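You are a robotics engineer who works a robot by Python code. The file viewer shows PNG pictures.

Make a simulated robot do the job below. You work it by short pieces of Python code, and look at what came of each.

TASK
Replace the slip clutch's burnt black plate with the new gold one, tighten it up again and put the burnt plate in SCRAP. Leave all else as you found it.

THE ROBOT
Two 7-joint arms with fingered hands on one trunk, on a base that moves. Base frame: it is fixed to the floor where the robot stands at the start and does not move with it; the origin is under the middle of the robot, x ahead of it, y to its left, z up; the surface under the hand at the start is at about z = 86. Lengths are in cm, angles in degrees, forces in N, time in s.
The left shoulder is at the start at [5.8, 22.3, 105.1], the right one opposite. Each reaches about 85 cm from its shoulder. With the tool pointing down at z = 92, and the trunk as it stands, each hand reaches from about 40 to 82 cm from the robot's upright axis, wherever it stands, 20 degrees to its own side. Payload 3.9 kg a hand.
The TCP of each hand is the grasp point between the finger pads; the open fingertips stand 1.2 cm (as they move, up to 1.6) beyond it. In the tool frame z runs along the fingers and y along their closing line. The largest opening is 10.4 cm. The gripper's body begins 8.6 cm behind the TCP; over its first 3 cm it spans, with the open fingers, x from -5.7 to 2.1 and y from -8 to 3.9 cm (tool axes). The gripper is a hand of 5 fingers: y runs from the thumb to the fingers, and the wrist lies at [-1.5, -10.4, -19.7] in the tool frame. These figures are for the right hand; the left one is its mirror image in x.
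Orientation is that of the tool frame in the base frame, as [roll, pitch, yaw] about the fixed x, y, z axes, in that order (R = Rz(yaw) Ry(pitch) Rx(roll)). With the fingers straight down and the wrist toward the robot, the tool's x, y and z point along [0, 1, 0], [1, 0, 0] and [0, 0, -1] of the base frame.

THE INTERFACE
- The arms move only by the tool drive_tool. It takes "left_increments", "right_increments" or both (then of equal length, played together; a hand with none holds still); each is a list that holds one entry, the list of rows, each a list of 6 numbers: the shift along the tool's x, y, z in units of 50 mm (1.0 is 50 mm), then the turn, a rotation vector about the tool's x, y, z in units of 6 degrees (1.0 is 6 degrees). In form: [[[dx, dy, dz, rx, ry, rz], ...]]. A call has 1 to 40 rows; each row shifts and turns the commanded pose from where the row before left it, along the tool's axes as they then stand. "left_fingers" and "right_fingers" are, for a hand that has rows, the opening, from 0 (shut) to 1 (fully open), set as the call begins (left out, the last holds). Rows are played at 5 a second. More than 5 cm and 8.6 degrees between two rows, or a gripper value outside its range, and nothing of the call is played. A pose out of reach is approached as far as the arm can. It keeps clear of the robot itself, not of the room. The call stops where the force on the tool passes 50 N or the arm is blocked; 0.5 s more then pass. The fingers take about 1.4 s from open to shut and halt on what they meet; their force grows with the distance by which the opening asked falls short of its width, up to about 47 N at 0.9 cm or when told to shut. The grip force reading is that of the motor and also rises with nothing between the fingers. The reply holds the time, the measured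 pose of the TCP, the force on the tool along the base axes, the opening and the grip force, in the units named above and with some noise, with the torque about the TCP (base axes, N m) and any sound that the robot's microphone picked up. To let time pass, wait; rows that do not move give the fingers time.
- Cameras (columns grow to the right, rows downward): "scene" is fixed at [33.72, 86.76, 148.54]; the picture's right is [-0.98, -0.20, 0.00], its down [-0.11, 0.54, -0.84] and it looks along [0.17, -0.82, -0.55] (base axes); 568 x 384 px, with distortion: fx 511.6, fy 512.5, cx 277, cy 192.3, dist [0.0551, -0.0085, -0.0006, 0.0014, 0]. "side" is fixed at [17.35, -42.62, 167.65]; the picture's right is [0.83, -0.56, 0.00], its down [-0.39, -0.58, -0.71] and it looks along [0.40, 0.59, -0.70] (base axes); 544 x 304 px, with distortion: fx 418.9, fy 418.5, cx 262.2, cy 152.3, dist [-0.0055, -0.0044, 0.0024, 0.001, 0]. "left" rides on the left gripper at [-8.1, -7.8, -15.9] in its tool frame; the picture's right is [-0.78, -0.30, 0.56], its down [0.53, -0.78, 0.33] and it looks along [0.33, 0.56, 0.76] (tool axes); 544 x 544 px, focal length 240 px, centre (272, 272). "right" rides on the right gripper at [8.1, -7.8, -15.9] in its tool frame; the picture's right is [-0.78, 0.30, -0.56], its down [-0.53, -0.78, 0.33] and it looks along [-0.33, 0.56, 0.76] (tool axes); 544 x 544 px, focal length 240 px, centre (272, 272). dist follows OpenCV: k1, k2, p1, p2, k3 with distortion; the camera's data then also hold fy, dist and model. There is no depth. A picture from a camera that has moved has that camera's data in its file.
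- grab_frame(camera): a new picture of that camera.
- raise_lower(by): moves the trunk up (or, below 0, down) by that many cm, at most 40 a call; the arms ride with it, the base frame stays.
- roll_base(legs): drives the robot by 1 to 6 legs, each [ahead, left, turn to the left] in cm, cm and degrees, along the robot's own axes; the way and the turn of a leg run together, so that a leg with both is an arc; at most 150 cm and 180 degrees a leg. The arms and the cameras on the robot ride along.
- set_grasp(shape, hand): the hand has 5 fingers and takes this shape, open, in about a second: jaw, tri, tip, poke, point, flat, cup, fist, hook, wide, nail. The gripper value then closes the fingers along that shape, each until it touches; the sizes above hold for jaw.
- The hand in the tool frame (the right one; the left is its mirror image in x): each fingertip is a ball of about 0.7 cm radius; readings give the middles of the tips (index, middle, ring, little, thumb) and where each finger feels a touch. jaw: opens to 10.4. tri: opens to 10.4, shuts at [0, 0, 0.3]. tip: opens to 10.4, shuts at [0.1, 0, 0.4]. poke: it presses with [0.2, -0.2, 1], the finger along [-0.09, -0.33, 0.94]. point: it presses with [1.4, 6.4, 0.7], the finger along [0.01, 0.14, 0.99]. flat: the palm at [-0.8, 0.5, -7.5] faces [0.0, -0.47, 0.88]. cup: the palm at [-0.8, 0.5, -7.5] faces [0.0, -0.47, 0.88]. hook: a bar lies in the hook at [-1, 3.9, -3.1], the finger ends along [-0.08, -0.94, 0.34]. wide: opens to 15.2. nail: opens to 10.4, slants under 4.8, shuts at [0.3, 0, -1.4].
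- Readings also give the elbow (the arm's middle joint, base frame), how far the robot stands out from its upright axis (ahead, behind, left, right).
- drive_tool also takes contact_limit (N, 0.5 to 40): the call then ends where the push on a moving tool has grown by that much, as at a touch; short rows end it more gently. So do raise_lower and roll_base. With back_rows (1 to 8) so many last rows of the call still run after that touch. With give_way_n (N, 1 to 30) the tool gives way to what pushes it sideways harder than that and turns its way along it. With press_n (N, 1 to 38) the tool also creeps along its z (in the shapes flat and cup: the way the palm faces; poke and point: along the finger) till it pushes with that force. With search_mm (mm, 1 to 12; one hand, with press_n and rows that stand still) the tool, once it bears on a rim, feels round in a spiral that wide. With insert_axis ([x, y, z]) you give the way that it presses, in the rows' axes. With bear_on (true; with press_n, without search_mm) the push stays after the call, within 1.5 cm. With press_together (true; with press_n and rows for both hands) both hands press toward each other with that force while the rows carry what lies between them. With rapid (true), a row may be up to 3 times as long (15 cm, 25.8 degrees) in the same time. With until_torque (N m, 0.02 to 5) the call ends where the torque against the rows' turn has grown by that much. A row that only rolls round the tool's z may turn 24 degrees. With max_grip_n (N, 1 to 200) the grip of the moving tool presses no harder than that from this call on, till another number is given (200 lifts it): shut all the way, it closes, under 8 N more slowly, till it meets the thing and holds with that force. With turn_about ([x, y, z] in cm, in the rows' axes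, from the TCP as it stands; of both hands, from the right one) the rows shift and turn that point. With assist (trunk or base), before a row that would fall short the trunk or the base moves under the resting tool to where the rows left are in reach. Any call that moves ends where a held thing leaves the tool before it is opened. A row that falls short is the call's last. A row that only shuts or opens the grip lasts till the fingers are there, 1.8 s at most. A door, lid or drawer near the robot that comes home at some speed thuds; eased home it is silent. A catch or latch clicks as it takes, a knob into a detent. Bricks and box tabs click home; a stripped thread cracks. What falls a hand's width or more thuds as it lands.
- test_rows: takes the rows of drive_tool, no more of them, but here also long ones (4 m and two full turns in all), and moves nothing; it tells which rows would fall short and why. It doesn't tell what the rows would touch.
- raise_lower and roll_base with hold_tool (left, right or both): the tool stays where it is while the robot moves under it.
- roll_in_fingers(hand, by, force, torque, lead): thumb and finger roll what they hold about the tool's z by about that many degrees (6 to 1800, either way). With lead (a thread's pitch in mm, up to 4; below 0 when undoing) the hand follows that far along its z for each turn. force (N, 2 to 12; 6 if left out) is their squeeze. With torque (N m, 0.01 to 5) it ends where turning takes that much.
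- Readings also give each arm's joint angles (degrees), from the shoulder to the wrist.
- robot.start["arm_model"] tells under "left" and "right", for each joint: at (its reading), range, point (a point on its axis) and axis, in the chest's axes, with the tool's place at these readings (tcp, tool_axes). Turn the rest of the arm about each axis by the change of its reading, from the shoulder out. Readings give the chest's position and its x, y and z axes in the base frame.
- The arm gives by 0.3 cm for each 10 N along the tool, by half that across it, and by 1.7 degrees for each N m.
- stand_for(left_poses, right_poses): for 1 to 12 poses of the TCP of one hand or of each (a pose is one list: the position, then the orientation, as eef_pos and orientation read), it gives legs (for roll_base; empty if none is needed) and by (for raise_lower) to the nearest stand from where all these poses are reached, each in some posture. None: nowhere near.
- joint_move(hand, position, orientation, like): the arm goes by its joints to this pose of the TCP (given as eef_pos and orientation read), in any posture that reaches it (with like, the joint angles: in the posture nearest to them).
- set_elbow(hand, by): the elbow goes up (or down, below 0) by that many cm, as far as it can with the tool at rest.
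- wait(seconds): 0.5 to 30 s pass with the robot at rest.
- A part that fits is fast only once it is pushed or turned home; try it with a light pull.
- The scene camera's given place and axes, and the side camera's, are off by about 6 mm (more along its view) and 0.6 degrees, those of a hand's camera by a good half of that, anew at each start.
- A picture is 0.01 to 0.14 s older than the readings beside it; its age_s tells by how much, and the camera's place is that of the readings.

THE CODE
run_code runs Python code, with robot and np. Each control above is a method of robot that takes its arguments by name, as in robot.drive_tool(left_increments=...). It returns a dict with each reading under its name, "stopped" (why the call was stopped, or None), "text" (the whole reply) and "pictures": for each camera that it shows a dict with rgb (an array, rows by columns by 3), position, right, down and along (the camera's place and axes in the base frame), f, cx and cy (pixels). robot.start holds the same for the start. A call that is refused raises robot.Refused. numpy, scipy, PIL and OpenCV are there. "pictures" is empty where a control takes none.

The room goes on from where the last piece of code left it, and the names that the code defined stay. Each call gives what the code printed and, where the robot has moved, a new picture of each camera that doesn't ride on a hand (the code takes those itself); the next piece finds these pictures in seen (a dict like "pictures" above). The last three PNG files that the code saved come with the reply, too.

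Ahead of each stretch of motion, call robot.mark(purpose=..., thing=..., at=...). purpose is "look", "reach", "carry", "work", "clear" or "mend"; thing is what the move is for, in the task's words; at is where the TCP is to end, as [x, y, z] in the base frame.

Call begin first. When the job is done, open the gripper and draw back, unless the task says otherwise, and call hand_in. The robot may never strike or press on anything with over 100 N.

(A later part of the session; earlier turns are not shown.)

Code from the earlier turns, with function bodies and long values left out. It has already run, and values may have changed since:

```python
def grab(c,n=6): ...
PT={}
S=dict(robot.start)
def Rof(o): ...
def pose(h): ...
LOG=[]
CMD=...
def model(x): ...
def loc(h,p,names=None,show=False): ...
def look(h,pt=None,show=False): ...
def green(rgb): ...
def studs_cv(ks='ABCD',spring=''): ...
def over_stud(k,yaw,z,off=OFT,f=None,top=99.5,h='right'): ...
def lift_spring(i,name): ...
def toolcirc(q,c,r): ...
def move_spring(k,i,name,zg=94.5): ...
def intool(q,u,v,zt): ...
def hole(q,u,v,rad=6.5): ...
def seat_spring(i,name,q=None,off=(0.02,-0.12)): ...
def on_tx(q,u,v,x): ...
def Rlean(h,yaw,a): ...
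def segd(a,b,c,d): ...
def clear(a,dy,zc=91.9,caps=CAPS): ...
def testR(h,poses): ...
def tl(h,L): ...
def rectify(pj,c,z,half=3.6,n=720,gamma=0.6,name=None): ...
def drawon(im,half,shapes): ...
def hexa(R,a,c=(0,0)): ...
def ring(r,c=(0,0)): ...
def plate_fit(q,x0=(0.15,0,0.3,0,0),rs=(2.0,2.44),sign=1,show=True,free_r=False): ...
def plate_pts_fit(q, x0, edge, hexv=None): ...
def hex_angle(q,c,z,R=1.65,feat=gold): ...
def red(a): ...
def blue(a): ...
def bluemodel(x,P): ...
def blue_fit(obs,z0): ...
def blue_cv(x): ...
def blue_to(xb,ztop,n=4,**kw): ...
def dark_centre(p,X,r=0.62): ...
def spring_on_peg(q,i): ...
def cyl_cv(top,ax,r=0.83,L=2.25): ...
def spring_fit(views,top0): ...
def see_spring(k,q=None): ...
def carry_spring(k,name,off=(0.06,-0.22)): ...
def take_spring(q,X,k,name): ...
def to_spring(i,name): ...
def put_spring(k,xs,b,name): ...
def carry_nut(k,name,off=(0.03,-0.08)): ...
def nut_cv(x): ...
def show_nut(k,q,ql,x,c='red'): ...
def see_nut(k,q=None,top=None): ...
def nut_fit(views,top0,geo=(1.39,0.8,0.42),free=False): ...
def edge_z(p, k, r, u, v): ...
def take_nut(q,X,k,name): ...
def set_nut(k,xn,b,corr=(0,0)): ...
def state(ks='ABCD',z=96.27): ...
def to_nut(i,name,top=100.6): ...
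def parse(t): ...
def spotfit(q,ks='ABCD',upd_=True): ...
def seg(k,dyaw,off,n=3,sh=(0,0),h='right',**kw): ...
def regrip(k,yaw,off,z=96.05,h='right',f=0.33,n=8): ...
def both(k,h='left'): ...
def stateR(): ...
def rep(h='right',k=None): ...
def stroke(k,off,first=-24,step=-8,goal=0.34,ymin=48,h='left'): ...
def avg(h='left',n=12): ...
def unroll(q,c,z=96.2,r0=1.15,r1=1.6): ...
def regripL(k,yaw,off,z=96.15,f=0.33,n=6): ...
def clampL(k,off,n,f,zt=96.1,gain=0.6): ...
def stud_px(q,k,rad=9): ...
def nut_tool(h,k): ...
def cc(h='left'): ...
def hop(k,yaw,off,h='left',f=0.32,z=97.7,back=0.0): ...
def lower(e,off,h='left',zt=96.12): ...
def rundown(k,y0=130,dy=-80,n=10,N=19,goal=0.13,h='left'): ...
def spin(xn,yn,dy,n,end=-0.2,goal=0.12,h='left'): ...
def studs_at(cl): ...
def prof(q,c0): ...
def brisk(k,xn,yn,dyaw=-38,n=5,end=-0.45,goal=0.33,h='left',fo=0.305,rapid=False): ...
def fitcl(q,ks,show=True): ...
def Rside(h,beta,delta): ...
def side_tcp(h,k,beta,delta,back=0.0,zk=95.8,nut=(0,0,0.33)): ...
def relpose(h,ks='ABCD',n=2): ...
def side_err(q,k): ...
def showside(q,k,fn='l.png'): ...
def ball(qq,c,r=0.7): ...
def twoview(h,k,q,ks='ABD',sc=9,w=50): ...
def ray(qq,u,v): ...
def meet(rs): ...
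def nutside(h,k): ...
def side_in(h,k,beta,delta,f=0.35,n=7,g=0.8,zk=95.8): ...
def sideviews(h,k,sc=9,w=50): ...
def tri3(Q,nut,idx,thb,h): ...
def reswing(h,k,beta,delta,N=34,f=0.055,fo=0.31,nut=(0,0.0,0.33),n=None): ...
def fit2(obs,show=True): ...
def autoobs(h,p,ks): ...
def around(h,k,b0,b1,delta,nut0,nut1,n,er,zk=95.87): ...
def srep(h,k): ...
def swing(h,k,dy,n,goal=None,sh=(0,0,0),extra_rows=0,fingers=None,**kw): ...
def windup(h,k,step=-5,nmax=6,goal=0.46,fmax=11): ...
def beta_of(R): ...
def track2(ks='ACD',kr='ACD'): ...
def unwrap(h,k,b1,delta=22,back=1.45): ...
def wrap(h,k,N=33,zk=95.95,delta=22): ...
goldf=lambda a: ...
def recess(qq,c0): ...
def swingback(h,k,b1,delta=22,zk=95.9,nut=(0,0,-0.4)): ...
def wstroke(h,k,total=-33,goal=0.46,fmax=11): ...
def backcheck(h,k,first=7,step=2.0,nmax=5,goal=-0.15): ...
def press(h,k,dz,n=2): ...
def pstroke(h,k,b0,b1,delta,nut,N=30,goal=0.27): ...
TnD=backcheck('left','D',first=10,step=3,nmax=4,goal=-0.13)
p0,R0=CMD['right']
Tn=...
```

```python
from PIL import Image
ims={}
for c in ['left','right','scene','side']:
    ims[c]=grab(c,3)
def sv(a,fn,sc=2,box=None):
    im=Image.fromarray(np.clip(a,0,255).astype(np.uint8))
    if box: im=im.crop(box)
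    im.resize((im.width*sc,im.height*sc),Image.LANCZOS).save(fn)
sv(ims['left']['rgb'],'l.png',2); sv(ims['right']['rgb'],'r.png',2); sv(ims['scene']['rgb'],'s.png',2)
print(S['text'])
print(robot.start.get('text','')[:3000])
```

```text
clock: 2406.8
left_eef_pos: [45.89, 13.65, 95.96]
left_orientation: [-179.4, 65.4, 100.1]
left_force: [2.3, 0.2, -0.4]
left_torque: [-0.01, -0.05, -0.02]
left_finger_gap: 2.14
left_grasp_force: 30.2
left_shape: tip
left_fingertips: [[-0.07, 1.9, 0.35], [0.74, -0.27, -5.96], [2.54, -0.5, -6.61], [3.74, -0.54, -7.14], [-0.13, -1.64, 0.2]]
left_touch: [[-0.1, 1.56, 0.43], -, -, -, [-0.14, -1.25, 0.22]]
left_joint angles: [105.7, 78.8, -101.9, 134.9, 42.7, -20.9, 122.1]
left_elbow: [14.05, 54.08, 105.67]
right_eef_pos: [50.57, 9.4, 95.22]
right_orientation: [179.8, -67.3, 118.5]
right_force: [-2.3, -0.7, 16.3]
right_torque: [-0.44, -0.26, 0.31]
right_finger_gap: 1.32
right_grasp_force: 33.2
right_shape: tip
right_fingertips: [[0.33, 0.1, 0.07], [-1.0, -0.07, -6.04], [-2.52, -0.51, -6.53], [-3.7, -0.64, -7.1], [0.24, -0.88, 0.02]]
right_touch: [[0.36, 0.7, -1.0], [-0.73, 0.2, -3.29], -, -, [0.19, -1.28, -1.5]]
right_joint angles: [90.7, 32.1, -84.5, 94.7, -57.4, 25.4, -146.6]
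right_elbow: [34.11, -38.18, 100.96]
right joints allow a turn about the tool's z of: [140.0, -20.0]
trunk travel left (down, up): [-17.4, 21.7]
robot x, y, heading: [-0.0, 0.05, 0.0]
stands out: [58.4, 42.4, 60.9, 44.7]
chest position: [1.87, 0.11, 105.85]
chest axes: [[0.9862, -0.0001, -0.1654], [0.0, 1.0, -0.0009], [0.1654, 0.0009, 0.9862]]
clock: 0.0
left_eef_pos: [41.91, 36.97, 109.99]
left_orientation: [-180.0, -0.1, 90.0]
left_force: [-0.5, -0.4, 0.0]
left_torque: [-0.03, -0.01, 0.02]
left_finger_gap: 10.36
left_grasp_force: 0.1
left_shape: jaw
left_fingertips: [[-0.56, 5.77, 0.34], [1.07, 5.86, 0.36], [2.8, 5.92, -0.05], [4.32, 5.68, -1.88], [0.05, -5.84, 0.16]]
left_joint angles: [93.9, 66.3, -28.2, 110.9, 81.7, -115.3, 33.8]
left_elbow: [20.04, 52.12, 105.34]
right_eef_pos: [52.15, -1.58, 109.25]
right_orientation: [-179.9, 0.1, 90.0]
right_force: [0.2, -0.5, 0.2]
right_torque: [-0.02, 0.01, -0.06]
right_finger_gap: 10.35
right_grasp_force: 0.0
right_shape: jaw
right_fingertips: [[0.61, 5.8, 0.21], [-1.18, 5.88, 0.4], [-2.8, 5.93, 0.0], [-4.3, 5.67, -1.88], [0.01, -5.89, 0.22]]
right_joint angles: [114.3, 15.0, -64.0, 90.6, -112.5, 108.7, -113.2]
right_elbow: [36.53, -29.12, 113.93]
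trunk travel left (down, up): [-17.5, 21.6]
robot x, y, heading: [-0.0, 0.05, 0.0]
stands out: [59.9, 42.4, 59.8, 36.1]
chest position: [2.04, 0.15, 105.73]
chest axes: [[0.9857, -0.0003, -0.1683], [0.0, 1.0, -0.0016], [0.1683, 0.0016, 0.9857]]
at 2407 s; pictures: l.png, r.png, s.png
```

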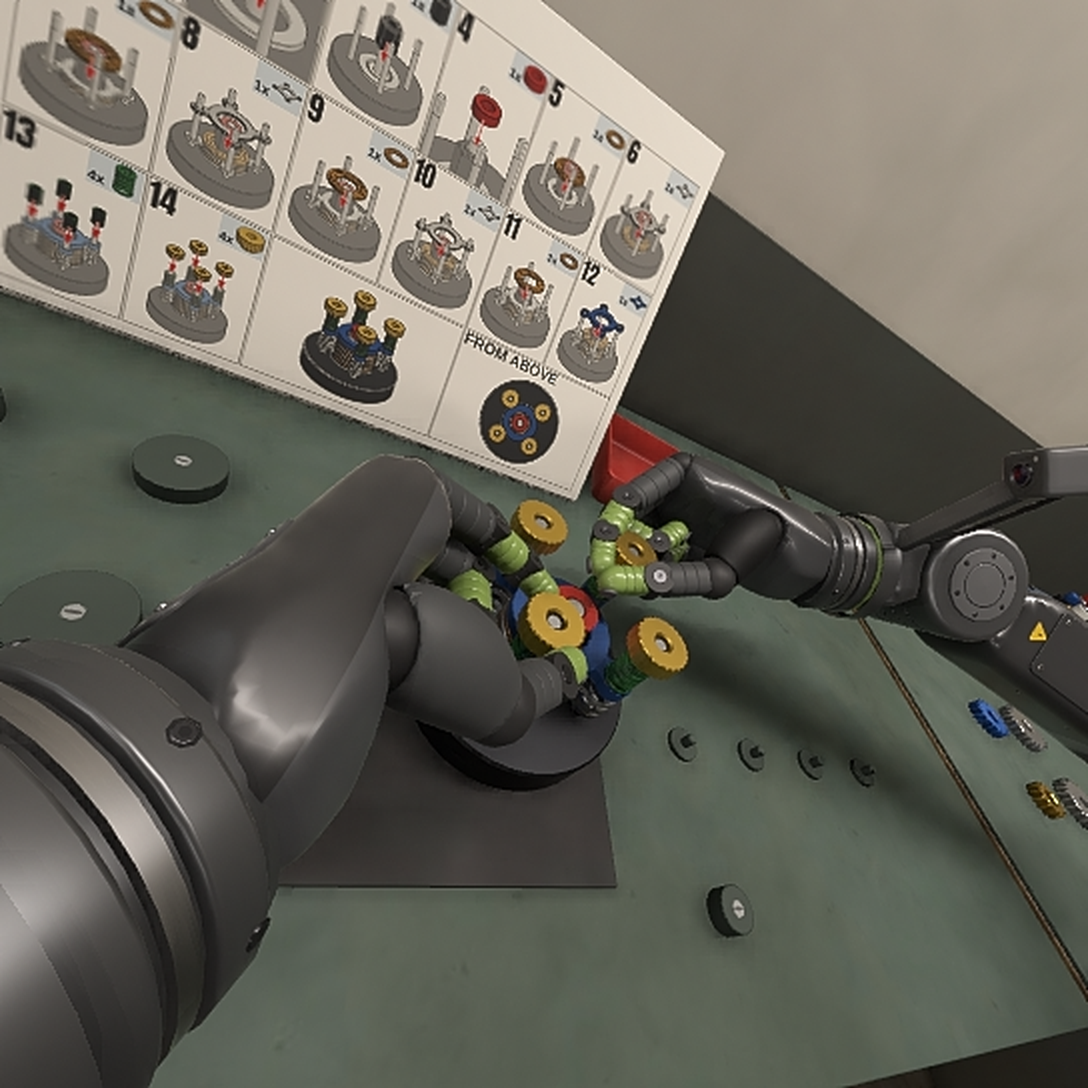

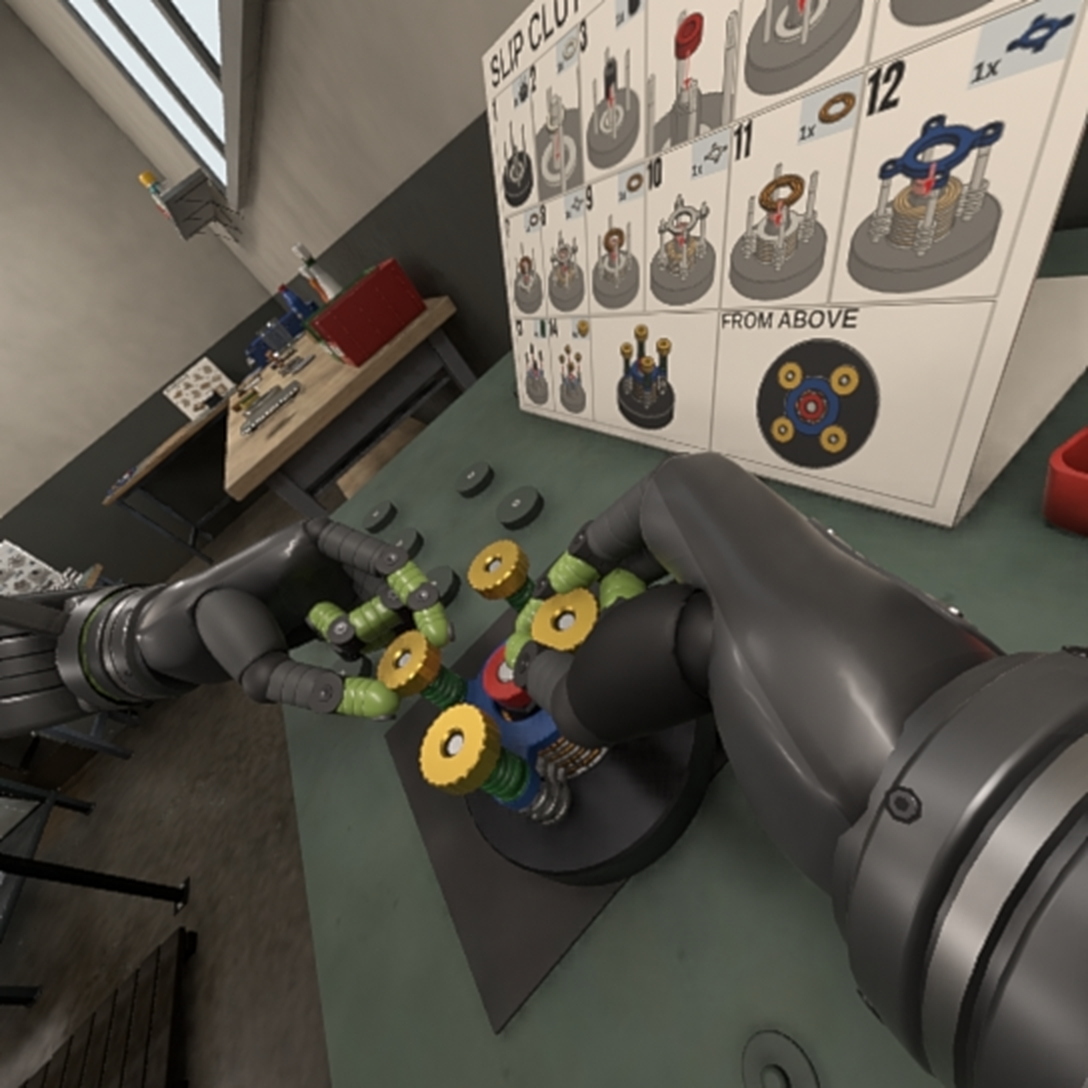

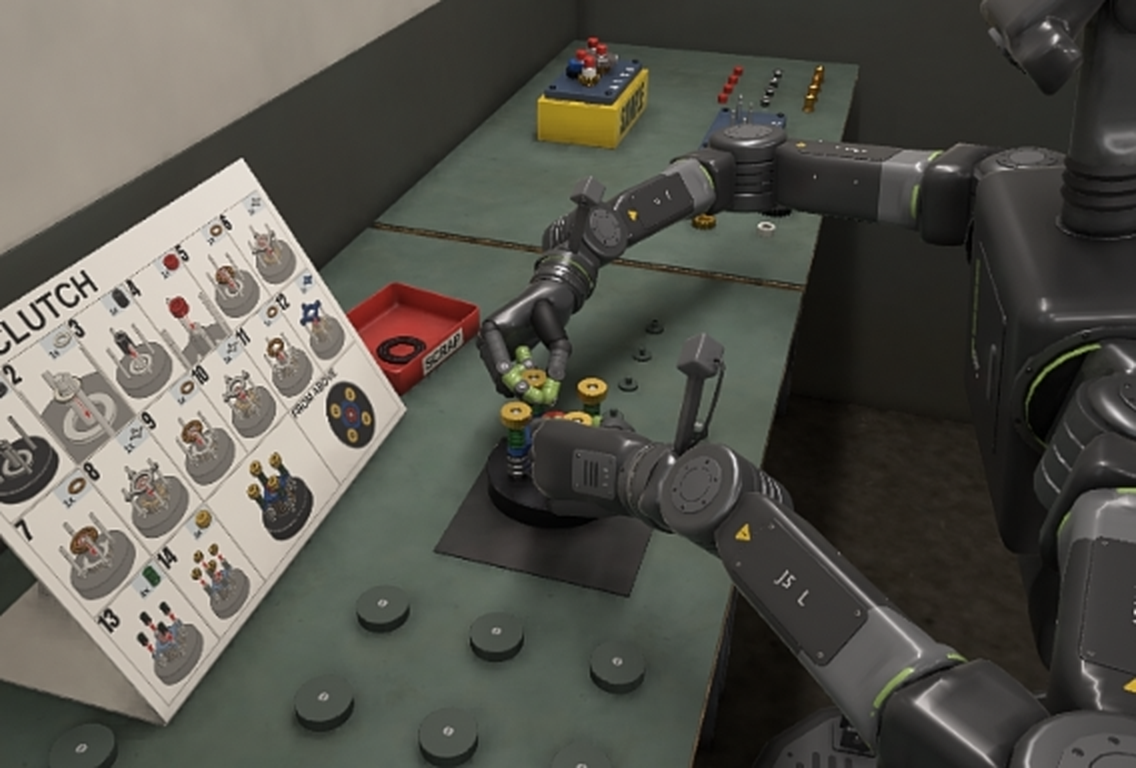

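```python
import re, json
def parse(t):
    d={}
    for l in t.split('\n'):
        if ': ' in l:
            k,v=l.split(': ',1)
            try: d[k]=json.loads(v)
            except Exception: d[k]=v
    return d
PL=[parse(t) for t in LOG]
print(len(PL))
def line(d,h,k,oc):
    p=np.array(d[h+'_eef_pos']); R=Rof(d[h+'_orientation']); F=np.array(d[h+'_force']); T=np.array(d[h+'_torque'])
    Tn=(T-np.cross(R@np.array(oc)/100,F))[2]
    return '%6.1f b%7.1f T%5.2f g%4.0f gap%5.2f F%s'%(d['clock'],beta_of(R),Tn,d[h+'_grasp_force'],d[h+'_finger_gap'],np.round(F,0))
for i,d in enumerate(PL):
    if 'clock' in d and d['clock']>2130 and 'right_eef_pos' in d:
        print(i,line(d,'right','B',(-0.25,0,-1.9) if d['right_finger_gap']<1.6 else (0,0,0.35)),'|',line(d,'left','D',(0,0,0.35))[7:])
```

```text
1.  0.] | b -105.2 T 0.02 g   0 gap 3.99 F[ 0. -0. -0.]
383 2329.3 b  112.3 T 0.04 g  31 gap 2.14 F[-2.  6.  1.] | b -105.0 T 0.03 g   0 gap 3.99 F[-0. -0. -0.]
384 2330.0 b  108.5 T 0.03 g  32 gap 2.14 F[-1.  7. -0.] | b -105.0 T-0.03 g   0 gap 3.99 F[ 1. -1.  0.]
385 2330.7 b  105.7 T 0.09 g  32 gap 1.86 F[-3. 14. -0.] | b -104.9 T-0.03 g   0 gap 3.99 F[-0. -0.  1.]
386 2333.3 b  105.1 T-0.07 g   0 gap 3.02 F[  3. -12.   4.] | b -105.1 T-0.01 g   0 gap 3.99 F[-1.  0. -1.]
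387 2335.6 b  105.1 T-0.05 g   0 gap 2.98 F[0. 0. 0.] | b -105.1 T-0.02 g   0 gap 3.99 F[-0.  0.  0.]
388 2336.9 b  123.9 T-0.01 g   0 gap 3.18 F[-0. -0.  1.] | b -104.9 T 0.02 g   0 gap 3.99 F[-1.  0.  0.]
389 2338.4 b  123.9 T 0.03 g   9 gap 1.61 F[1. 3. 0.] | b -105.1 T-0.04 g   0 gap 3.99 F[-0.  1.  0.]
390 2339.2 b  123.9 T-0.05 g   9 gap 1.40 F[ 1.  4. -2.] | b -105.1 T 0.03 g   0 gap 3.99 F[-0. -0.  1.]
391 2340.0 b  124.3 T-0.01 g  33 gap 1.34 F[ 1.  7. -5.] | b -105.1 T 0.01 g   0 gap 3.99 F[-0.  0. -0.]
392 2340.7 b  119.3 T 0.04 g  33 gap 1.34 F[-1.  3. -2.] | b -104.9 T 0.00 g   0 gap 3.99 F[-0. -0.  0.]
393 2341.5 b  113.9 T 0.06 g  33 gap 1.18 F[-2.  2. -4.] | b -105.1 T 0.03 g   0 gap 3.99 F[ 1. -1.  0.]
394 2342.4 b  109.1 T 0.00 g  33 gap 1.18 F[ 2.  2. -7.] | b -105.1 T-0.03 g   0 gap 3.99 F[1. 0. 0.]
395 2343.1 b  103.8 T 0.05 g  33 gap 1.18 F[ 2.  1. -6.] | b -105.1 T-0.04 g   0 gap 3.99 F[-0. -1.  0.]
396 2343.9 b   99.0 T-0.01 g  33 gap 1.19 F[-2.  1.  1.] | b -105.0 T-0.03 g   0 gap 3.99 F[ 1. -0. -1.]
397 2344.7 b   93.8 T 0.02 g  33 gap 1.19 F[-2.  1.  1.] | b -105.0 T 0.00 g   0 gap 3.99 F[-0.  1. -0.]
398 2346.7 b  125.9 T 0.00 g   0 gap 3.19 F[ 1. -0. -1.] | b -105.0 T 0.01 g   0 gap 3.99 F[ 0. -0.  0.]
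399 2348.0 b  125.5 T-0.01 g  10 gap 1.56 F[ 4. -2. -1.] | b -105.0 T-0.02 g   0 gap 3.99 F[ 1. -1.  0.]
400 2349.0 b  125.9 T 0.02 g  33 gap 1.34 F[ 6.  1. -0.] | b -105.0 T 0.01 g   0 gap 3.99 F[-0.  0. -0.]
401 2349.8 b  120.5 T 0.05 g  33 gap 1.32 F[ 3. -1.  0.] | b -105.0 T-0.04 g   0 gap 3.99 F[-0.  0.  1.]
402 2350.4 b  115.2 T-0.00 g  33 gap 1.35 F[ 3. -1.  1.] | b -105.0 T-0.01 g   0 gap 3.99 F[-1.  1. -1.]
403 2351.2 b  109.6 T 0.02 g  33 gap 1.34 F[ 3. -2. -1.] | b -105.0 T-0.00 g   0 gap 3.99 F[ 1. -1.  0.]
404 2352.1 b  104.0 T 0.02 g  33 gap 1.24 F[ 6.  2. -1.] | b -105.0 T 0.02 g   0 gap 3.99 F[-0.  0. -0.]
405 2353.2 b   98.4 T 0.04 g  28 gap 1.24 F[ 2. -0.  1.] | b -105.0 T-0.00 g   0 gap 3.99 F[ 0.  0. -0.]
406 2355.0 b   93.3 T 0.00 g  34 gap 1.22 F[-1. -1. -6.] | b -105.0 T-0.02 g   0 gap 3.99 F[0. 0. 0.]
407 2356.6 b  111.7 T-0.02 g   0 gap 3.39 F[0. 1. 0.] | b -105.0 T-0.03 g   0 gap 3.99 F[-1.  0.  0.]
408 2358.3 b  126.8 T-0.00 g   0 gap 3.23 F[-0. -0.  0.] | b -105.0 T-0.02 g   0 gap 3.99 F[-1. -0. -0.]
409 2359.6 b  126.7 T 0.11 g  10 gap 1.60 F[ 2. -1.  0.] | b -105.0 T-0.02 g   0 gap 3.99 F[ 0.  0. -2.]
410 2360.5 b  126.9 T 0.05 g  33 gap 1.33 F[3. 2. 1.] | b -105.0 T 0.03 g   0 gap 3.99 F[-0. -0.  0.]
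411 2361.5 b  116.7 T 0.46 g  33 gap 1.22 F[ 7.  2. -1.] | b -105.1 T-0.01 g   0 gap 3.99 F[-0. -1.  0.]
412 2362.2 b  123.2 T 0.15 g  34 gap 1.24 F[ 5.  3. -1.] | b -105.0 T-0.01 g   0 gap 3.99 F[-0.  0. -0.]
413 2362.9 b  125.0 T 0.02 g  33 gap 1.28 F[ 4.  2. -1.] | b -105.0 T 0.04 g   0 gap 3.99 F[ 0. -1.  0.]
414 2363.5 b  126.8 T-0.05 g  33 gap 1.28 F[4. 5. 0.] | b -105.0 T 0.00 g   0 gap 3.99 F[-1. -0. -0.]
415 2364.0 b  129.2 T-0.06 g  33 gap 1.29 F[ 1.  3. -0.] | b -105.0 T-0.01 g   0 gap 3.99 F[-0. -0. -0.]
416 2364.6 b  130.9 T-0.03 g  33 gap 1.29 F[-2.  0.  0.] | b -105.0 T-0.04 g   0 gap 3.99 F[1. 0. 0.]
417 2365.1 b  132.8 T-0.03 g  33 gap 1.29 F[-2. -0.  0.] | b -105.0 T 0.00 g   0 gap 3.99 F[-0. -0. -0.]
418 2366.1 b  120.9 T 0.27 g  34 gap 1.28 F[-4. -2.  0.] | b -105.0 T 0.02 g   0 gap 3.99 F[ 1. -0.  0.]
419 2366.8 b  120.8 T 0.28 g  33 gap 1.27 F[-0. -3.  5.] | b -105.0 T-0.01 g   0 gap 3.99 F[-1.  0.  0.]
420 2367.5 b  120.9 T 0.28 g  33 gap 1.24 F[-2. -3.  9.] | b -105.0 T-0.03 g   0 gap 3.99 F[0. 0. 0.]
421 2368.2 b  120.8 T 0.25 g  33 gap 1.22 F[-2. -2. 14.] | b -105.0 T-0.01 g   0 gap 3.99 F[ 0. -1.  0.]
422 2369.1 b  120.9 T 0.21 g  33 gap 1.22 F[-1. -0. 17.] | b -105.0 T 0.02 g   0 gap 3.99 F[ 0. -0.  0.]
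423 2369.8 b  121.0 T 0.22 g  33 gap 1.32 F[-2. -2. 11.] | b -105.0 T 0.01 g   0 gap 3.99 F[ 0. -0. -0.]
424 2372.9 b  120.9 T 0.26 g  34 gap 1.32 F[-2. -1. 10.] | b  -75.2 T 0.02 g   0 gap 3.59 F[-0.  0.  1.]
425 2374.5 b  120.9 T 0.23 g  33 gap 1.33 F[-1. -2. 10.] | b  -75.1 T 0.03 g   0 gap 3.59 F[0. 0. 0.]
426 2375.2 b  120.9 T 0.22 g  33 gap 1.32 F[-1. -2. 10.] | b  -75.1 T 0.01 g   0 gap 3.59 F[-0. -1.  0.]
427 2376.9 b  120.9 T 0.21 g  33 gap 1.32 F[-1. -1. 10.] | b  -75.1 T-0.00 g  33 gap 1.93 F[-2. -1.  1.]
428 2377.7 b  121.1 T 0.25 g  34 gap 1.32 F[-0. -2. 11.] | b  -81.8 T 0.08 g  32 gap 1.91 F[-2. -1.  0.]
429 2378.5 b  121.1 T 0.16 g  33 gap 1.32 F[-1. -1. 11.] | b  -89.1 T 0.04 g  32 gap 1.94 F[ 0. -2.  0.]
430 2379.2 b  121.1 T 0.19 g  33 gap 1.32 F[-0. -1. 11.] | b  -96.1 T 0.08 g  32 gap 1.94 F[-1. -2.  1.]
431 2381.6 b  121.0 T 0.19 g  32 gap 1.27 F[-0. -1. 11.] | b  -72.8 T-0.00 g   0 gap 3.17 F[ 0. -0.  1.]
432 2383.2 b  121.0 T 0.19 g  34 gap 1.27 F[-1. -0. 10.] | b  -72.8 T 0.10 g  30 gap 1.94 F[ 0. -1. -1.]
433 2384.3 b  120.9 T 0.21 g  33 gap 1.27 F[-1. -1. 10.] | b  -85.0 T 0.13 g  29 gap 1.94 F[-1. -2.  0.]
434 2385.4 b  121.0 T 0.23 g  33 gap 1.27 F[-1. -2.  9.] | b  -96.8 T 0.18 g  30 gap 2.00 F[-0. -0.  1.]
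435 2387.7 b  121.0 T 0.18 g  34 gap 1.26 F[-2. -2. 10.] | b  -72.8 T 0.04 g   0 gap 3.10 F[-0. -0.  1.]
436 2388.9 b  121.0 T 0.22 g  33 gap 1.26 F[-2. -2. 10.] | b  -72.9 T-0.04 g  30 gap 2.06 F[ 2. -2.  0.]
437 2390.1 b  121.0 T 0.21 g  33 gap 1.26 F[-2. -3. 11.] | b  -85.0 T 0.09 g  30 gap 2.00 F[ 1. -0. -0.]
438 2391.1 b  120.9 T 0.23 g  33 gap 1.26 F[-2. -3. 10.] | b  -96.3 T 0.25 g  30 gap 2.00 F[ 3. -0. -0.]
439 2393.5 b  121.1 T 0.20 g  33 gap 1.26 F[-1. -1. 10.] | b  -72.5 T-0.01 g   0 gap 3.14 F[-0.  0. -0.]
440 2394.8 b  121.1 T 0.18 g  32 gap 1.26 F[-1.  0. 10.] | b  -72.7 T 0.03 g  30 gap 2.31 F[ 0. -3. -0.]
441 2395.9 b  121.1 T 0.21 g  33 gap 1.26 F[-2. -1. 10.] | b  -84.7 T 0.17 g  30 gap 2.19 F[ 1. -3.  0.]
442 2396.5 b  121.1 T 0.18 g  33 gap 1.26 F[-1. -1. 11.] | b  -88.6 T 0.15 g  30 gap 2.20 F[ 1. -2.  0.]
443 2397.6 b  121.1 T 0.20 g  33 gap 1.26 F[-2. -2. 11.] | b  -96.4 T 0.29 g  30 gap 2.20 F[ 1. -1. -0.]
444 2398.5 b  121.1 T 0.21 g  33 gap 1.30 F[-2. -1. 10.] | b  -86.8 T-0.04 g  30 gap 2.15 F[ 1.  0. -1.]
445 2399.0 b  121.1 T 0.22 g  33 gap 1.30 F[-1. -3. 12.] | b  -84.0 T-0.04 g  30 gap 2.19 F[1. 2. 2.]
446 2399.6 b  121.1 T 0.22 g  33 gap 1.30 F[-3.  0. 11.] | b  -81.1 T-0.06 g  30 gap 2.17 F[ 3. -1.  2.]
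447 2400.1 b  121.1 T 0.19 g  33 gap 1.30 F[-2. -1. 12.] | b  -78.2 T-0.05 g  30 gap 2.14 F[0. 0. 1.]
448 2400.6 b  121.1 T 0.20 g  34 gap 1.30 F[-2. -3. 11.] | b  -75.1 T-0.12 g  30 gap 2.24 F[ 1.  0. -2.]
449 2401.4 b  121.1 T 0.17 g  33 gap 1.30 F[-1. -2. 10.] | b  -80.7 T 0.08 g  30 gap 2.21 F[ 2. -0. -0.]
450 2402.1 b  125.1 T-0.04 g  33 gap 1.31 F[-5. -2.  5.] | b  -80.6 T 0.04 g  30 gap 2.21 F[ 0. -0. -1.]
451 2402.6 b  126.6 T-0.01 g  33 gap 1.31 F[-3. -1.  6.] | b  -80.7 T 0.07 g  29 gap 2.21 F[-0. -1.  0.]
452 2403.3 b  128.9 T-0.05 g  33 gap 1.31 F[-0.  0.  3.] | b  -80.7 T 0.05 g  30 gap 2.21 F[-1. -2. -0.]
453 2403.7 b  130.6 T-0.02 g  33 gap 1.29 F[-2. -1.  4.] | b  -80.7 T 0.06 g  30 gap 2.21 F[-1. -0.  0.]
454 2404.2 b  132.6 T-0.01 g  33 gap 1.29 F[-3. -3.  4.] | b  -80.7 T 0.03 g  30 gap 2.15 F[ 1.  0. -0.]
455 2405.1 b  126.7 T 0.01 g  34 gap 1.29 F[-1. -0. 13.] | b  -80.6 T-0.01 g  30 gap 2.14 F[ 3.  0. -1.]
456 2405.7 b  123.6 T 0.10 g  33 gap 1.29 F[-2. -1. 18.] | b  -80.6 T 0.02 g  30 gap 2.14 F[ 3. -0. -0.]
457 2406.4 b  120.9 T 0.21 g  32 gap 1.28 F[-0. -0. 16.] | b  -80.6 T-0.01 g  30 gap 2.14 F[2. 0. 0.]
458 2406.8 b  118.3 T 0.35 g  33 gap 1.32 F[-2. -1. 16.] | b  -80.6 T-0.03 g  30 gap 2.14 F[ 2.  0. -0.]
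at 2407 s; pictures: none, as the robot has not moved
```

```python
print(len(PL), PL[0].get('clock'), PL[-1].get('clock'))
def line2(d,h,oc):
    p=np.array(d[h+'_eef_pos']); R=Rof(d[h+'_orientation']); F=np.array(d[h+'_force']); T=np.array(d[h+'_torque'])
    Tn=(T-np.cross(R@np.array(oc)/100,F))[2]
    vert=R[2,2]<-0.9
    a=d[h+'_orientation'][2] if vert else beta_of(R)
    k=min('ABCD',key=lambda k:np.linalg.norm(np.array(PT[k][:2])-p[:2]))
    return '%s%s %s%6.1f T%5.2f g%2.0f gp%4.1f z%5.1f F%3.0f'%(h[0],k,'v' if vert else 's',a,Tn,d[h+'_grasp_force'],d[h+'_finger_gap'],p[2],np.linalg.norm(F))
prev=None
for i,d in enumerate(PL):
    if 'clock' in d and 'right_eef_pos' in d and i>=250 and i<386:
        out=[]
        for h in ('left','right'):
            if prev is not None and (np.abs(np.array(d[h+'_orientation'])-np.array(prev[h+'_orientation'])+180)%360-180).__abs__().max()>1.2 or prev is not None and abs(d[h+'_grasp_force']-prev[h+'_grasp_force'])>4:
                out.append(line2(d,h,(0,0,0.35)))
        if out: print(i,'%.0f'%d['clock'],' | '.join(out))
        prev=d
```

```text
459 4.0 2406.8
251 1797 rA v  65.0 T 0.01 g 8 gp 2.0 z 96.2 F  1
252 1799 rA v 105.0 T-0.03 g 8 gp 2.0 z 96.3 F  2
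253 1823 rA v 105.0 T-0.02 g 0 gp 3.0 z 96.3 F  1
256 1829 rB v 105.0 T 0.00 g 8 gp 2.0 z 87.4 F  1
259 1884 rC v 104.9 T 0.03 g 0 gp 2.8 z 96.3 F  1
260 1912 rC v  62.2 T 0.01 g 0 gp 3.1 z 96.1 F  1
261 1916 rB v 105.0 T-0.04 g 0 gp 4.1 z 89.8 F  1
263 1919 rB v 105.0 T-0.01 g 7 gp 2.2 z 87.4 F  1
266 1976 rD v 104.9 T-0.02 g 0 gp 3.3 z 96.2 F  1
267 2013 rD v 107.1 T 0.04 g 0 gp 3.2 z 96.0 F  1
268 2018 rB v 105.2 T 0.01 g 0 gp 3.8 z 89.8 F  1
270 2020 rB v 105.2 T-0.04 g 8 gp 2.5 z 87.5 F  1
273 2080 rB v 105.2 T-0.06 g 0 gp 2.7 z 96.5 F  1
275 2108 rB v  55.9 T 0.02 g 0 gp 3.2 z 96.1 F  1
276 2111 rA v 110.0 T 0.01 g 0 gp 3.5 z 98.0 F  1
278 2147 rA v  68.0 T-0.00 g 0 gp 3.5 z 96.1 F  1
279 2149 rA v  95.0 T 0.02 g 0 gp 3.4 z 99.2 F  1
281 2152 rA v 128.1 T-0.05 g 0 gp 3.8 z 98.0 F  1
283 2154 rA v 128.1 T 0.00 g30 gp 1.7 z 96.2 F  1
284 2158 rA v  80.2 T 0.04 g 8 gp 0.6 z 96.3 F 16
285 2162 rA v  79.8 T-0.02 g 0 gp 4.0 z 96.4 F  0
286 2164 rA v 130.3 T 0.01 g 0 gp 3.4 z 96.1 F  1
287 2165 rA v 130.2 T 0.02 g21 gp 2.2 z 96.3 F  4
288 2166 rA v 114.3 T 0.10 g21 gp 2.0 z 96.2 F  6
289 2167 rA v 102.8 T 0.20 g21 gp 2.0 z 96.2 F  4
290 2168 rA v  93.8 T 0.09 g21 gp 2.0 z 96.4 F  6
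291 2172 rA v 128.0 T 0.05 g 0 gp 3.4 z 96.2 F  1
292 2173 rA v 128.0 T 0.01 g24 gp 2.0 z 96.0 F  6
293 2174 rA v 112.8 T 0.20 g24 gp 2.0 z 96.0 F  5
294 2175 rA v 105.7 T 0.26 g24 gp 2.0 z 96.2 F  5
295 2176 rA v  99.0 T 0.28 g24 gp 2.0 z 96.1 F  5
296 2177 rA v  91.4 T 0.17 g24 gp 1.9 z 96.1 F  5
297 2181 rA v 122.3 T 0.01 g 0 gp 3.4 z 96.1 F  1
298 2183 rA v 122.4 T 0.04 g31 gp 1.9 z 96.1 F  6
299 2184 rA v 106.5 T 0.14 g31 gp 1.8 z 96.2 F  4
300 2185 rA v 102.0 T 0.22 g31 gp 1.7 z 96.1 F  5
301 2186 rA v  96.7 T 0.26 g31 gp 1.8 z 96.1 F  1
302 2190 rC v 115.1 T-0.00 g 0 gp 3.7 z101.2 F  0
304 2196 lC v 118.2 T 0.02 g 0 gp 3.7 z 97.9 F  1
306 2198 lC v 118.2 T-0.01 g26 gp 2.0 z 96.1 F  2
307 2200 lC v  94.8 T 0.24 g26 gp 1.8 z 95.9 F  7
308 2201 lC v  86.8 T 0.21 g26 gp 1.8 z 95.9 F  6
312 2206 lC v 118.3 T 0.01 g 0 gp 3.5 z 96.1 F  2
313 2208 lC v 118.1 T 0.01 g28 gp 2.0 z 96.1 F  4
314 2209 lC v  78.4 T 0.15 g28 gp 1.9 z 96.0 F  3
315 2211 lC v  78.5 T 0.09 g 0 gp 3.5 z 96.1 F  4
316 2214 lC v 124.1 T-0.03 g 0 gp 3.2 z 96.2 F  1
317 2216 lC v 124.1 T 0.02 g30 gp 1.8 z 96.0 F  1
318 2217 lC v  86.3 T 0.31 g30 gp 1.6 z 96.0 F  7
319 2220 lC v  86.5 T 0.12 g 0 gp 3.4 z 96.1 F  3
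320 2223 lB v 124.4 T 0.03 g 0 gp 3.5 z 97.6 F  1
322 2226 lB v 124.4 T 0.05 g32 gp 1.7 z 96.0 F  2
323 2227 lB v  82.9 T 0.03 g31 gp 1.6 z 96.1 F  4
324 2230 lB v  82.9 T 0.00 g 0 gp 3.1 z 96.2 F  1
325 2232 lB v 130.0 T 0.01 g 0 gp 3.1 z 96.2 F  1
326 2233 lB v 129.8 T-0.07 g19 gp 2.1 z 96.0 F  2
327 2235 lB v 108.2 T 0.23 g19 gp 1.9 z 96.0 F  3
328 2236 lB v 107.7 T-0.01 g 0 gp 3.2 z 96.0 F  1
329 2238 lB v 123.6 T-0.04 g 0 gp 3.2 z 96.1 F  1
330 2240 lB v 123.3 T-0.01 g31 gp 2.0 z 96.1 F  4
331 2241 lB v  85.6 T 0.30 g32 gp 1.9 z 96.1 F  6
332 2243 lB v  85.5 T 0.03 g 0 gp 3.1 z 96.1 F  1
333 2244 lB v  85.4 T-0.02 g13 gp 1.8 z 96.2 F  1
334 2246 lB v 100.4 T-0.04 g14 gp 1.9 z 96.2 F  1
335 2248 lB v 100.3 T-0.01 g 0 gp 3.2 z 96.2 F  2
336 2249 lB v 100.3 T 0.01 g20 gp 2.1 z 96.1 F  3
337 2251 lB v 127.4 T-0.00 g20 gp 2.1 z 96.1 F  4
338 2254 lB v  53.0 T 0.18 g21 gp 2.0 z 96.0 F  4
339 2256 lB v  53.0 T 0.02 g 0 gp 3.2 z 96.0 F  1
340 2258 lB v 122.0 T 0.01 g 0 gp 3.1 z 96.2 F  1
341 2260 lB v 121.9 T 0.02 g34 gp 2.0 z 96.0 F  3
342 2261 lB v  85.6 T 0.18 g34 gp 1.9 z 96.0 F 12
343 2263 lB v  85.6 T-0.02 g 0 gp 3.1 z 95.8 F  0
344 2265 lB v 125.9 T 0.01 g 0 gp 3.1 z 96.0 F  1
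345 2266 lB v 125.8 T-0.02 g33 gp 1.8 z 96.1 F  5
346 2268 lB v  81.4 T 0.17 g 0 gp 0.8 z 96.2 F 13
348 2275 lA s-106.7 T 0.01 g 0 gp 3.5 z 98.3 F  0
352 2286 lA s-106.9 T-0.07 g22 gp 2.1 z 96.1 F  1
353 2287 lA s-107.1 T-0.13 g35 gp 1.9 z 96.0 F  2
354 2288 lA s-118.8 T 0.16 g35 gp 1.9 z 95.9 F  3
355 2289 lA s-128.2 T 0.28 g35 gp 1.9 z 96.0 F  2
356 2290 lA s-133.2 T 0.28 g35 gp 1.9 z 96.0 F  2
357 2290 lA s-133.4 T 0.25 g46 gp 2.2 z 95.9 F  8
358 2292 lA s-139.3 T 0.34 g46 gp 2.3 z 95.9 F  5
359 2293 lA s-127.4 T-0.03 g46 gp 2.5 z 96.1 F 11
360 2294 lA s-123.6 T-0.19 g35 gp 2.4 z 96.2 F 10
361 2298 lA s-104.9 T 0.03 g 0 gp 4.0 z 98.8 F  1
362 2302 rB s 121.2 T 0.01 g 0 gp 3.7 z 98.1 F  1
365 2306 rB s 121.2 T 0.01 g34 gp 1.9 z 95.8 F  3
366 2308 rB s 109.4 T 0.00 g34 gp 1.9 z 95.9 F  3
367 2308 rB s 103.6 T 0.04 g33 gp 1.9 z 96.0 F  4
368 2309 rB s  97.3 T 0.05 g34 gp 1.9 z 96.0 F  4
369 2310 rB s  91.3 T 0.03 g34 gp 1.9 z 96.0 F  3
370 2313 rB s 125.4 T 0.01 g 0 gp 3.3 z 96.0 F  1
371 2314 rB s 125.3 T 0.04 g34 gp 2.0 z 95.9 F  1
372 2316 rB s 110.5 T 0.15 g35 gp 2.0 z 96.0 F  4
373 2317 rB s 105.5 T 0.31 g34 gp 2.1 z 95.9 F  2
374 2318 rB s  99.9 T 0.06 g34 gp 2.2 z 95.7 F  6
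375 2319 rB s  95.0 T 0.14 g34 gp 2.2 z 95.8 F  6
376 2320 rB s  89.6 T-0.01 g27 gp 0.9 z 95.9 F  6
377 2322 rB s  89.4 T-0.03 g 0 gp 3.7 z 95.7 F  1
378 2324 rB s 111.6 T-0.01 g 0 gp 3.7 z 95.8 F  1
379 2325 rB s 111.9 T 0.03 g32 gp 2.1 z 96.0 F  4
380 2326 rB s 116.9 T-0.02 g32 gp 2.1 z 96.0 F  2
381 2327 rB s 122.0 T 0.01 g32 gp 2.1 z 96.0 F  4
382 2328 rB s 127.2 T-0.02 g33 gp 2.1 z 96.0 F  3
383 2329 rB s 112.3 T 0.04 g31 gp 2.1 z 95.8 F  6
384 2330 rB s 108.5 T 0.03 g32 gp 2.1 z 95.8 F  7
385 2331 rB s 105.7 T 0.09 g32 gp 1.9 z 95.8 F 14
at 2407 s; pictures: none, as the robot has not moved
```

```python
prev=None
for i,d in enumerate(PL):
    if 'clock' in d and 'right_eef_pos' in d and i<130:
        out=[]
        for h in ('left','right'):
            if prev is not None and (np.abs((np.array(d[h+'_orientation'])-np.array(prev[h+'_orientation'])+180)%360-180).max()>1.2 or abs(d[h+'_grasp_force']-prev[h+'_grasp_force'])>4):
                out.append(line2(d,h,(0,0,0.35)))
        ex=[l for l in LOG[i].split('\n') if not re.match(r'(clock|left_|right_|left joints|right joints|trunk|robot x|stands|chest)',l)]
        if out or ex: print(i,'%.0f'%d['clock'],' | '.join(out),' '.join(ex)[:170])
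        prev=d
```

```text
3 77 rC v 106.2 T 0.00 g 0 gp 4.0 z 96.3 F  1 fingers rolled: -360.0 strokes: 7
5 80 rD v 105.2 T-0.03 g20 gp 2.2 z 96.1 F  1 
6 82 rD v 119.9 T-0.08 g20 gp 2.2 z 96.0 F  2 
7 83 rD v 156.1 T-0.19 g20 gp 2.1 z 96.0 F  7 
8 86 rD v 156.1 T 0.01 g 0 gp 4.2 z 96.0 F  1 
9 89 rC v  70.0 T-0.03 g 0 gp 4.4 z 96.0 F  1 
10 90 rC v  76.0 T-0.01 g 0 gp 4.2 z 96.0 F  1 
11 92 rD v  75.9 T-0.06 g40 gp 2.0 z 96.0 F  2 
12 93 rD v 100.0 T-0.11 g40 gp 2.0 z 96.1 F  6 
13 94 rD v 114.1 T 0.01 g13 gp 0.2 z 96.2 F  7 stopped in row 4 (right hand): the held thing left the tool; the commanded pose is now the measured one
14 96 rD v  90.2 T 0.02 g 0 gp 0.6 z 99.0 F  1 
15 103 rC v  75.2 T-0.02 g 0 gp 4.4 z 95.9 F  3 
16 105 rC v  75.2 T-0.00 g15 gp 1.8 z 96.1 F  1 
17 106 rC v  98.6 T-0.31 g22 gp 1.7 z 96.2 F  5 
18 108 rC v 111.5 T-0.04 g28 gp 1.5 z 96.1 F  6 
19 110 rC v 111.9 T-0.00 g 0 gp 3.9 z 96.1 F  5 
20 114 rA v 108.3 T 0.03 g 0 gp 3.9 z 96.2 F  1 
21 115 rA v 108.3 T-0.02 g24 gp 2.0 z 96.3 F  1 
22 116 rA v 141.8 T-0.06 g24 gp 1.2 z 96.5 F 13 
23 118 rA v 141.8 T-0.00 g 0 gp 4.3 z 96.5 F  1 
24 120 rD v 118.1 T 0.01 g 0 gp 4.2 z 96.3 F  1 
25 122 rD v 118.1 T-0.02 g 7 gp 2.4 z 96.0 F  2 
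26 123 rD v 149.7 T-0.25 g20 gp 1.8 z 96.0 F  3 
27 124 rD v 158.9 T-0.27 g27 gp 1.6 z 96.1 F  6 
28 127 rD v 158.8 T-0.01 g 0 gp 4.0 z 96.1 F  1 
29 129 rD v 119.8 T-0.01 g 0 gp 4.0 z 96.2 F  1 
30 131 rD v 120.2 T 0.01 g24 gp 1.9 z 96.2 F  2 
31 132 rD v 142.0 T-0.12 g27 gp 1.6 z 96.2 F  3 
32 133 rD v 155.7 T-0.35 g27 gp 1.6 z 96.3 F  5 
33 135 rD v 163.5 T-0.08 g38 gp 0.0 z 96.4 F 11 stopped in row 3 (right hand): the held thing left the tool; the commanded pose is now the measured one
34 138 rD v 125.8 T-0.01 g 0 gp 0.9 z 99.7 F  1 
35 140 rB v 105.8 T 0.00 g 0 gp 3.8 z 96.0 F  1 
36 141 rB v 105.9 T 0.03 g 9 gp 2.0 z 96.0 F  6 
37 143 rB v 106.0 T 0.03 g18 gp 1.7 z 96.1 F  3 
38 144 rB v 105.9 T 0.00 g31 gp 1.5 z 96.1 F  3 
39 146 rB v 141.0 T-0.36 g26 gp 1.4 z 96.1 F  3 
40 147 rB v 151.2 T-0.24 g27 gp 1.4 z 96.1 F  3 
41 149 rB v 151.7 T-0.00 g 0 gp 4.0 z 96.2 F  1 
42 151 rB v  84.7 T-0.04 g 0 gp 4.0 z 96.1 F  1 
43 154 rB v  84.7 T 0.03 g27 gp 1.3 z 95.9 F  2 
44 156 rB v 116.8 T-0.05 g35 gp 1.4 z 96.1 F  2 
45 157 rB v 146.5 T-0.02 g13 gp 1.7 z 96.0 F  4 
46 158 rB v 146.7 T-0.02 g 0 gp 4.0 z 96.1 F  1 
47 160 rB v 107.9 T 0.01 g 0 gp 3.9 z 98.2 F  0 
50 233  fingers rolled: -360.0 strokes: 6
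51 299 rB v 128.1 T-0.00 g 0 gp 3.1 z 96.5 F  2 fingers rolled: -380.0 strokes: 6
52 365  fingers rolled: -360.0 strokes: 6
53 428 rB v 128.1 T-0.03 g 9 gp 2.1 z 97.1 F  1 fingers rolled: -360.0 strokes: 6 stopped: it has come off its thread and is still held
54 431 rB v 105.3 T 0.01 g34 gp 2.0 z 87.8 F  1 
55 433 rB v 105.3 T-0.03 g 9 gp 2.1 z 87.2 F  1 stopped in row 6 (right hand): the force on the tool changed by as much as was asked; the commanded pose now lies on the row's line, as far along as the tool got
56 435 rB v 105.4 T-0.01 g 0 gp 4.1 z 87.2 F  1 
57 438 rC v 130.2 T 0.01 g 0 gp 4.2 z 96.6 F  1 
59 503 rC v 139.9 T-0.01 g 0 gp 3.0 z 96.1 F  1 fingers rolled: -370.0 strokes: 6
60 566  fingers rolled: -360.0 strokes: 6
61 630  fingers rolled: -360.0 strokes: 6
62 698  fingers rolled: -360.0 strokes: 6
63 719 rC v 138.7 T 0.00 g 9 gp 2.1 z 97.2 F  1 fingers rolled: -120.0 strokes: 2 stopped: it has come off its thread and is still held
64 722 rB v 105.0 T-0.01 g 8 gp 2.1 z 87.9 F  1 
65 724  stopped in row 5 (right hand): the force on the tool changed by as much as was asked; the commanded pose now lies on the row's line, as far along as the tool got
66 726 rB v 105.0 T-0.04 g 0 gp 4.2 z 87.3 F  1 
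67 729 rA v 115.2 T-0.00 g 0 gp 4.2 z 98.2 F  1 
69 765 rD v 143.3 T 0.03 g 4 gp 0.0 z 97.0 F  1 fingers rolled: -121.0 strokes: 3 stopped: it has come off its thread and is still held
70 768 rA v  79.8 T 0.04 g 0 gp 1.9 z 98.1 F  1 
73 774 rA v  80.0 T-0.01 g29 gp 1.4 z 96.2 F  2 
74 776 rA v 115.1 T-0.38 g30 gp 1.5 z 96.1 F  4 
75 777 rA v 130.2 T 0.07 g11 gp 0.9 z 96.5 F 15 
76 779 rA v 130.2 T 0.01 g 0 gp 4.1 z 96.3 F  1 
77 782 rA v  79.8 T 0.02 g 0 gp 4.1 z 96.0 F  1 
78 783 rA v  80.0 T-0.01 g33 gp 1.4 z 95.2 F 11 
79 786 rA v  79.8 T-0.04 g 0 gp 3.8 z 94.7 F  3 
80 788 rA v  83.9 T 0.02 g 0 gp 4.0 z 96.2 F  2 
81 790 rA v  84.2 T 0.01 g36 gp 1.7 z 96.3 F  3 
82 792 rA v 116.1 T-0.05 g36 gp 1.7 z 96.3 F  6 
83 794 rA v 149.8 T-0.04 g13 gp 1.9 z 96.3 F  4 
84 795 rA v 149.9 T 0.03 g 0 gp 4.0 z 96.3 F  1 
85 798 rD v  84.0 T-0.01 g 0 gp 4.0 z 98.3 F  0 
87 802 rD v  84.0 T 0.18 g36 gp 1.6 z 96.1 F  4 
88 803 rD v 115.9 T 0.04 g34 gp 1.4 z 96.2 F 12 
89 806 rD v 115.9 T 0.00 g 0 gp 4.0 z 96.1 F  1 
90 808 rD v  88.0 T-0.00 g 0 gp 3.9 z 96.2 F  1 
91 809 rD v  88.0 T-0.04 g15 gp 2.2 z 96.3 F  1 
92 811 rD v 119.5 T-0.17 g16 gp 2.0 z 96.2 F  3 
93 812 rD v 119.4 T-0.24 g30 gp 1.7 z 96.2 F  4 
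94 813 rD v 139.5 T-0.31 g30 gp 1.6 z 96.3 F  4 
95 815 rD v 158.3 T 0.04 g37 gp 0.8 z 96.4 F  4 stopped in row 5 (right hand): the held thing left the tool; the commanded pose is now the measured one
96 819 rD v  74.5 T-0.01 g 0 gp 0.7 z 98.7 F  1 
99 823 rD v  74.7 T-0.02 g32 gp 1.8 z 96.2 F  6 
100 825 rD v  96.2 T-0.11 g33 gp 1.7 z 96.2 F  5 
101 826 rD v 108.4 T-0.04 g33 gp 1.5 z 96.1 F 11 
102 829 rD v 108.1 T-0.17 g 0 gp 4.0 z 96.3 F  8 
103 830 rD v  85.0 T-0.06 g 0 gp 4.1 z 96.2 F  1 
104 832 rD v  85.1 T-0.05 g15 gp 2.2 z 96.3 F  3 
105 833 rD v 118.8 T-0.07 g14 gp 2.2 z 96.2 F  2 
106 835 rD v 151.1 T-0.07 g13 gp 2.2 z 96.3 F  3 
107 836 rD v 151.1 T-0.00 g 0 gp 4.0 z 96.3 F  1 
108 838 rD v 125.1 T-0.01 g 0 gp 4.0 z 98.4 F  1 
112 909 rD v 135.5 T-0.00 g 0 gp 3.3 z 96.2 F  0 fingers rolled: -370.0 strokes: 6
113 974  fingers rolled: -360.0 strokes: 6
114 1038  fingers rolled: -360.0 strokes: 6
115 1091 rD v 135.1 T 0.01 g 9 gp 2.3 z 96.9 F  2 fingers rolled: -300.0 strokes: 5 stopped: it has come off its thread and is still held
116 1095 rB v 105.3 T 0.00 g 8 gp 2.3 z 88.1 F  1 
117 1096  stopped in row 6 (right hand): the force on the tool changed by as much as was asked; the commanded pose now lies on the row's line, as far along as the tool got
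118 1098 rB v 105.3 T 0.02 g 0 gp 4.3 z 87.2 F  1 
119 1102 rA v 112.4 T-0.00 g 0 gp 4.3 z 98.3 F  0 
121 1168 rA v 132.7 T 0.01 g 0 gp 3.4 z 96.3 F  2 fingers rolled: -360.0 strokes: 6
122 1234  fingers rolled: -360.0 strokes: 6
123 1299  fingers rolled: -360.0 strokes: 6
124 1369  fingers rolled: -420.0 strokes: 7
125 1390 rA v 132.1 T 0.02 g 9 gp 2.0 z 97.6 F  1 fingers rolled: -120.0 strokes: 2 stopped: it has come off its thread and is still held
126 1394 rB v 105.4 T 0.01 g 8 gp 2.4 z 87.9 F  1 
127 1396  stopped in row 5 (right hand): the force on the tool changed by as much as was asked; the commanded pose now lies on the row's line, as far along as the tool got
128 1397 rB v 105.4 T 0.02 g 0 gp 4.2 z 87.3 F  1
at 2407 s; pictures: none, as the robot has not moved
```

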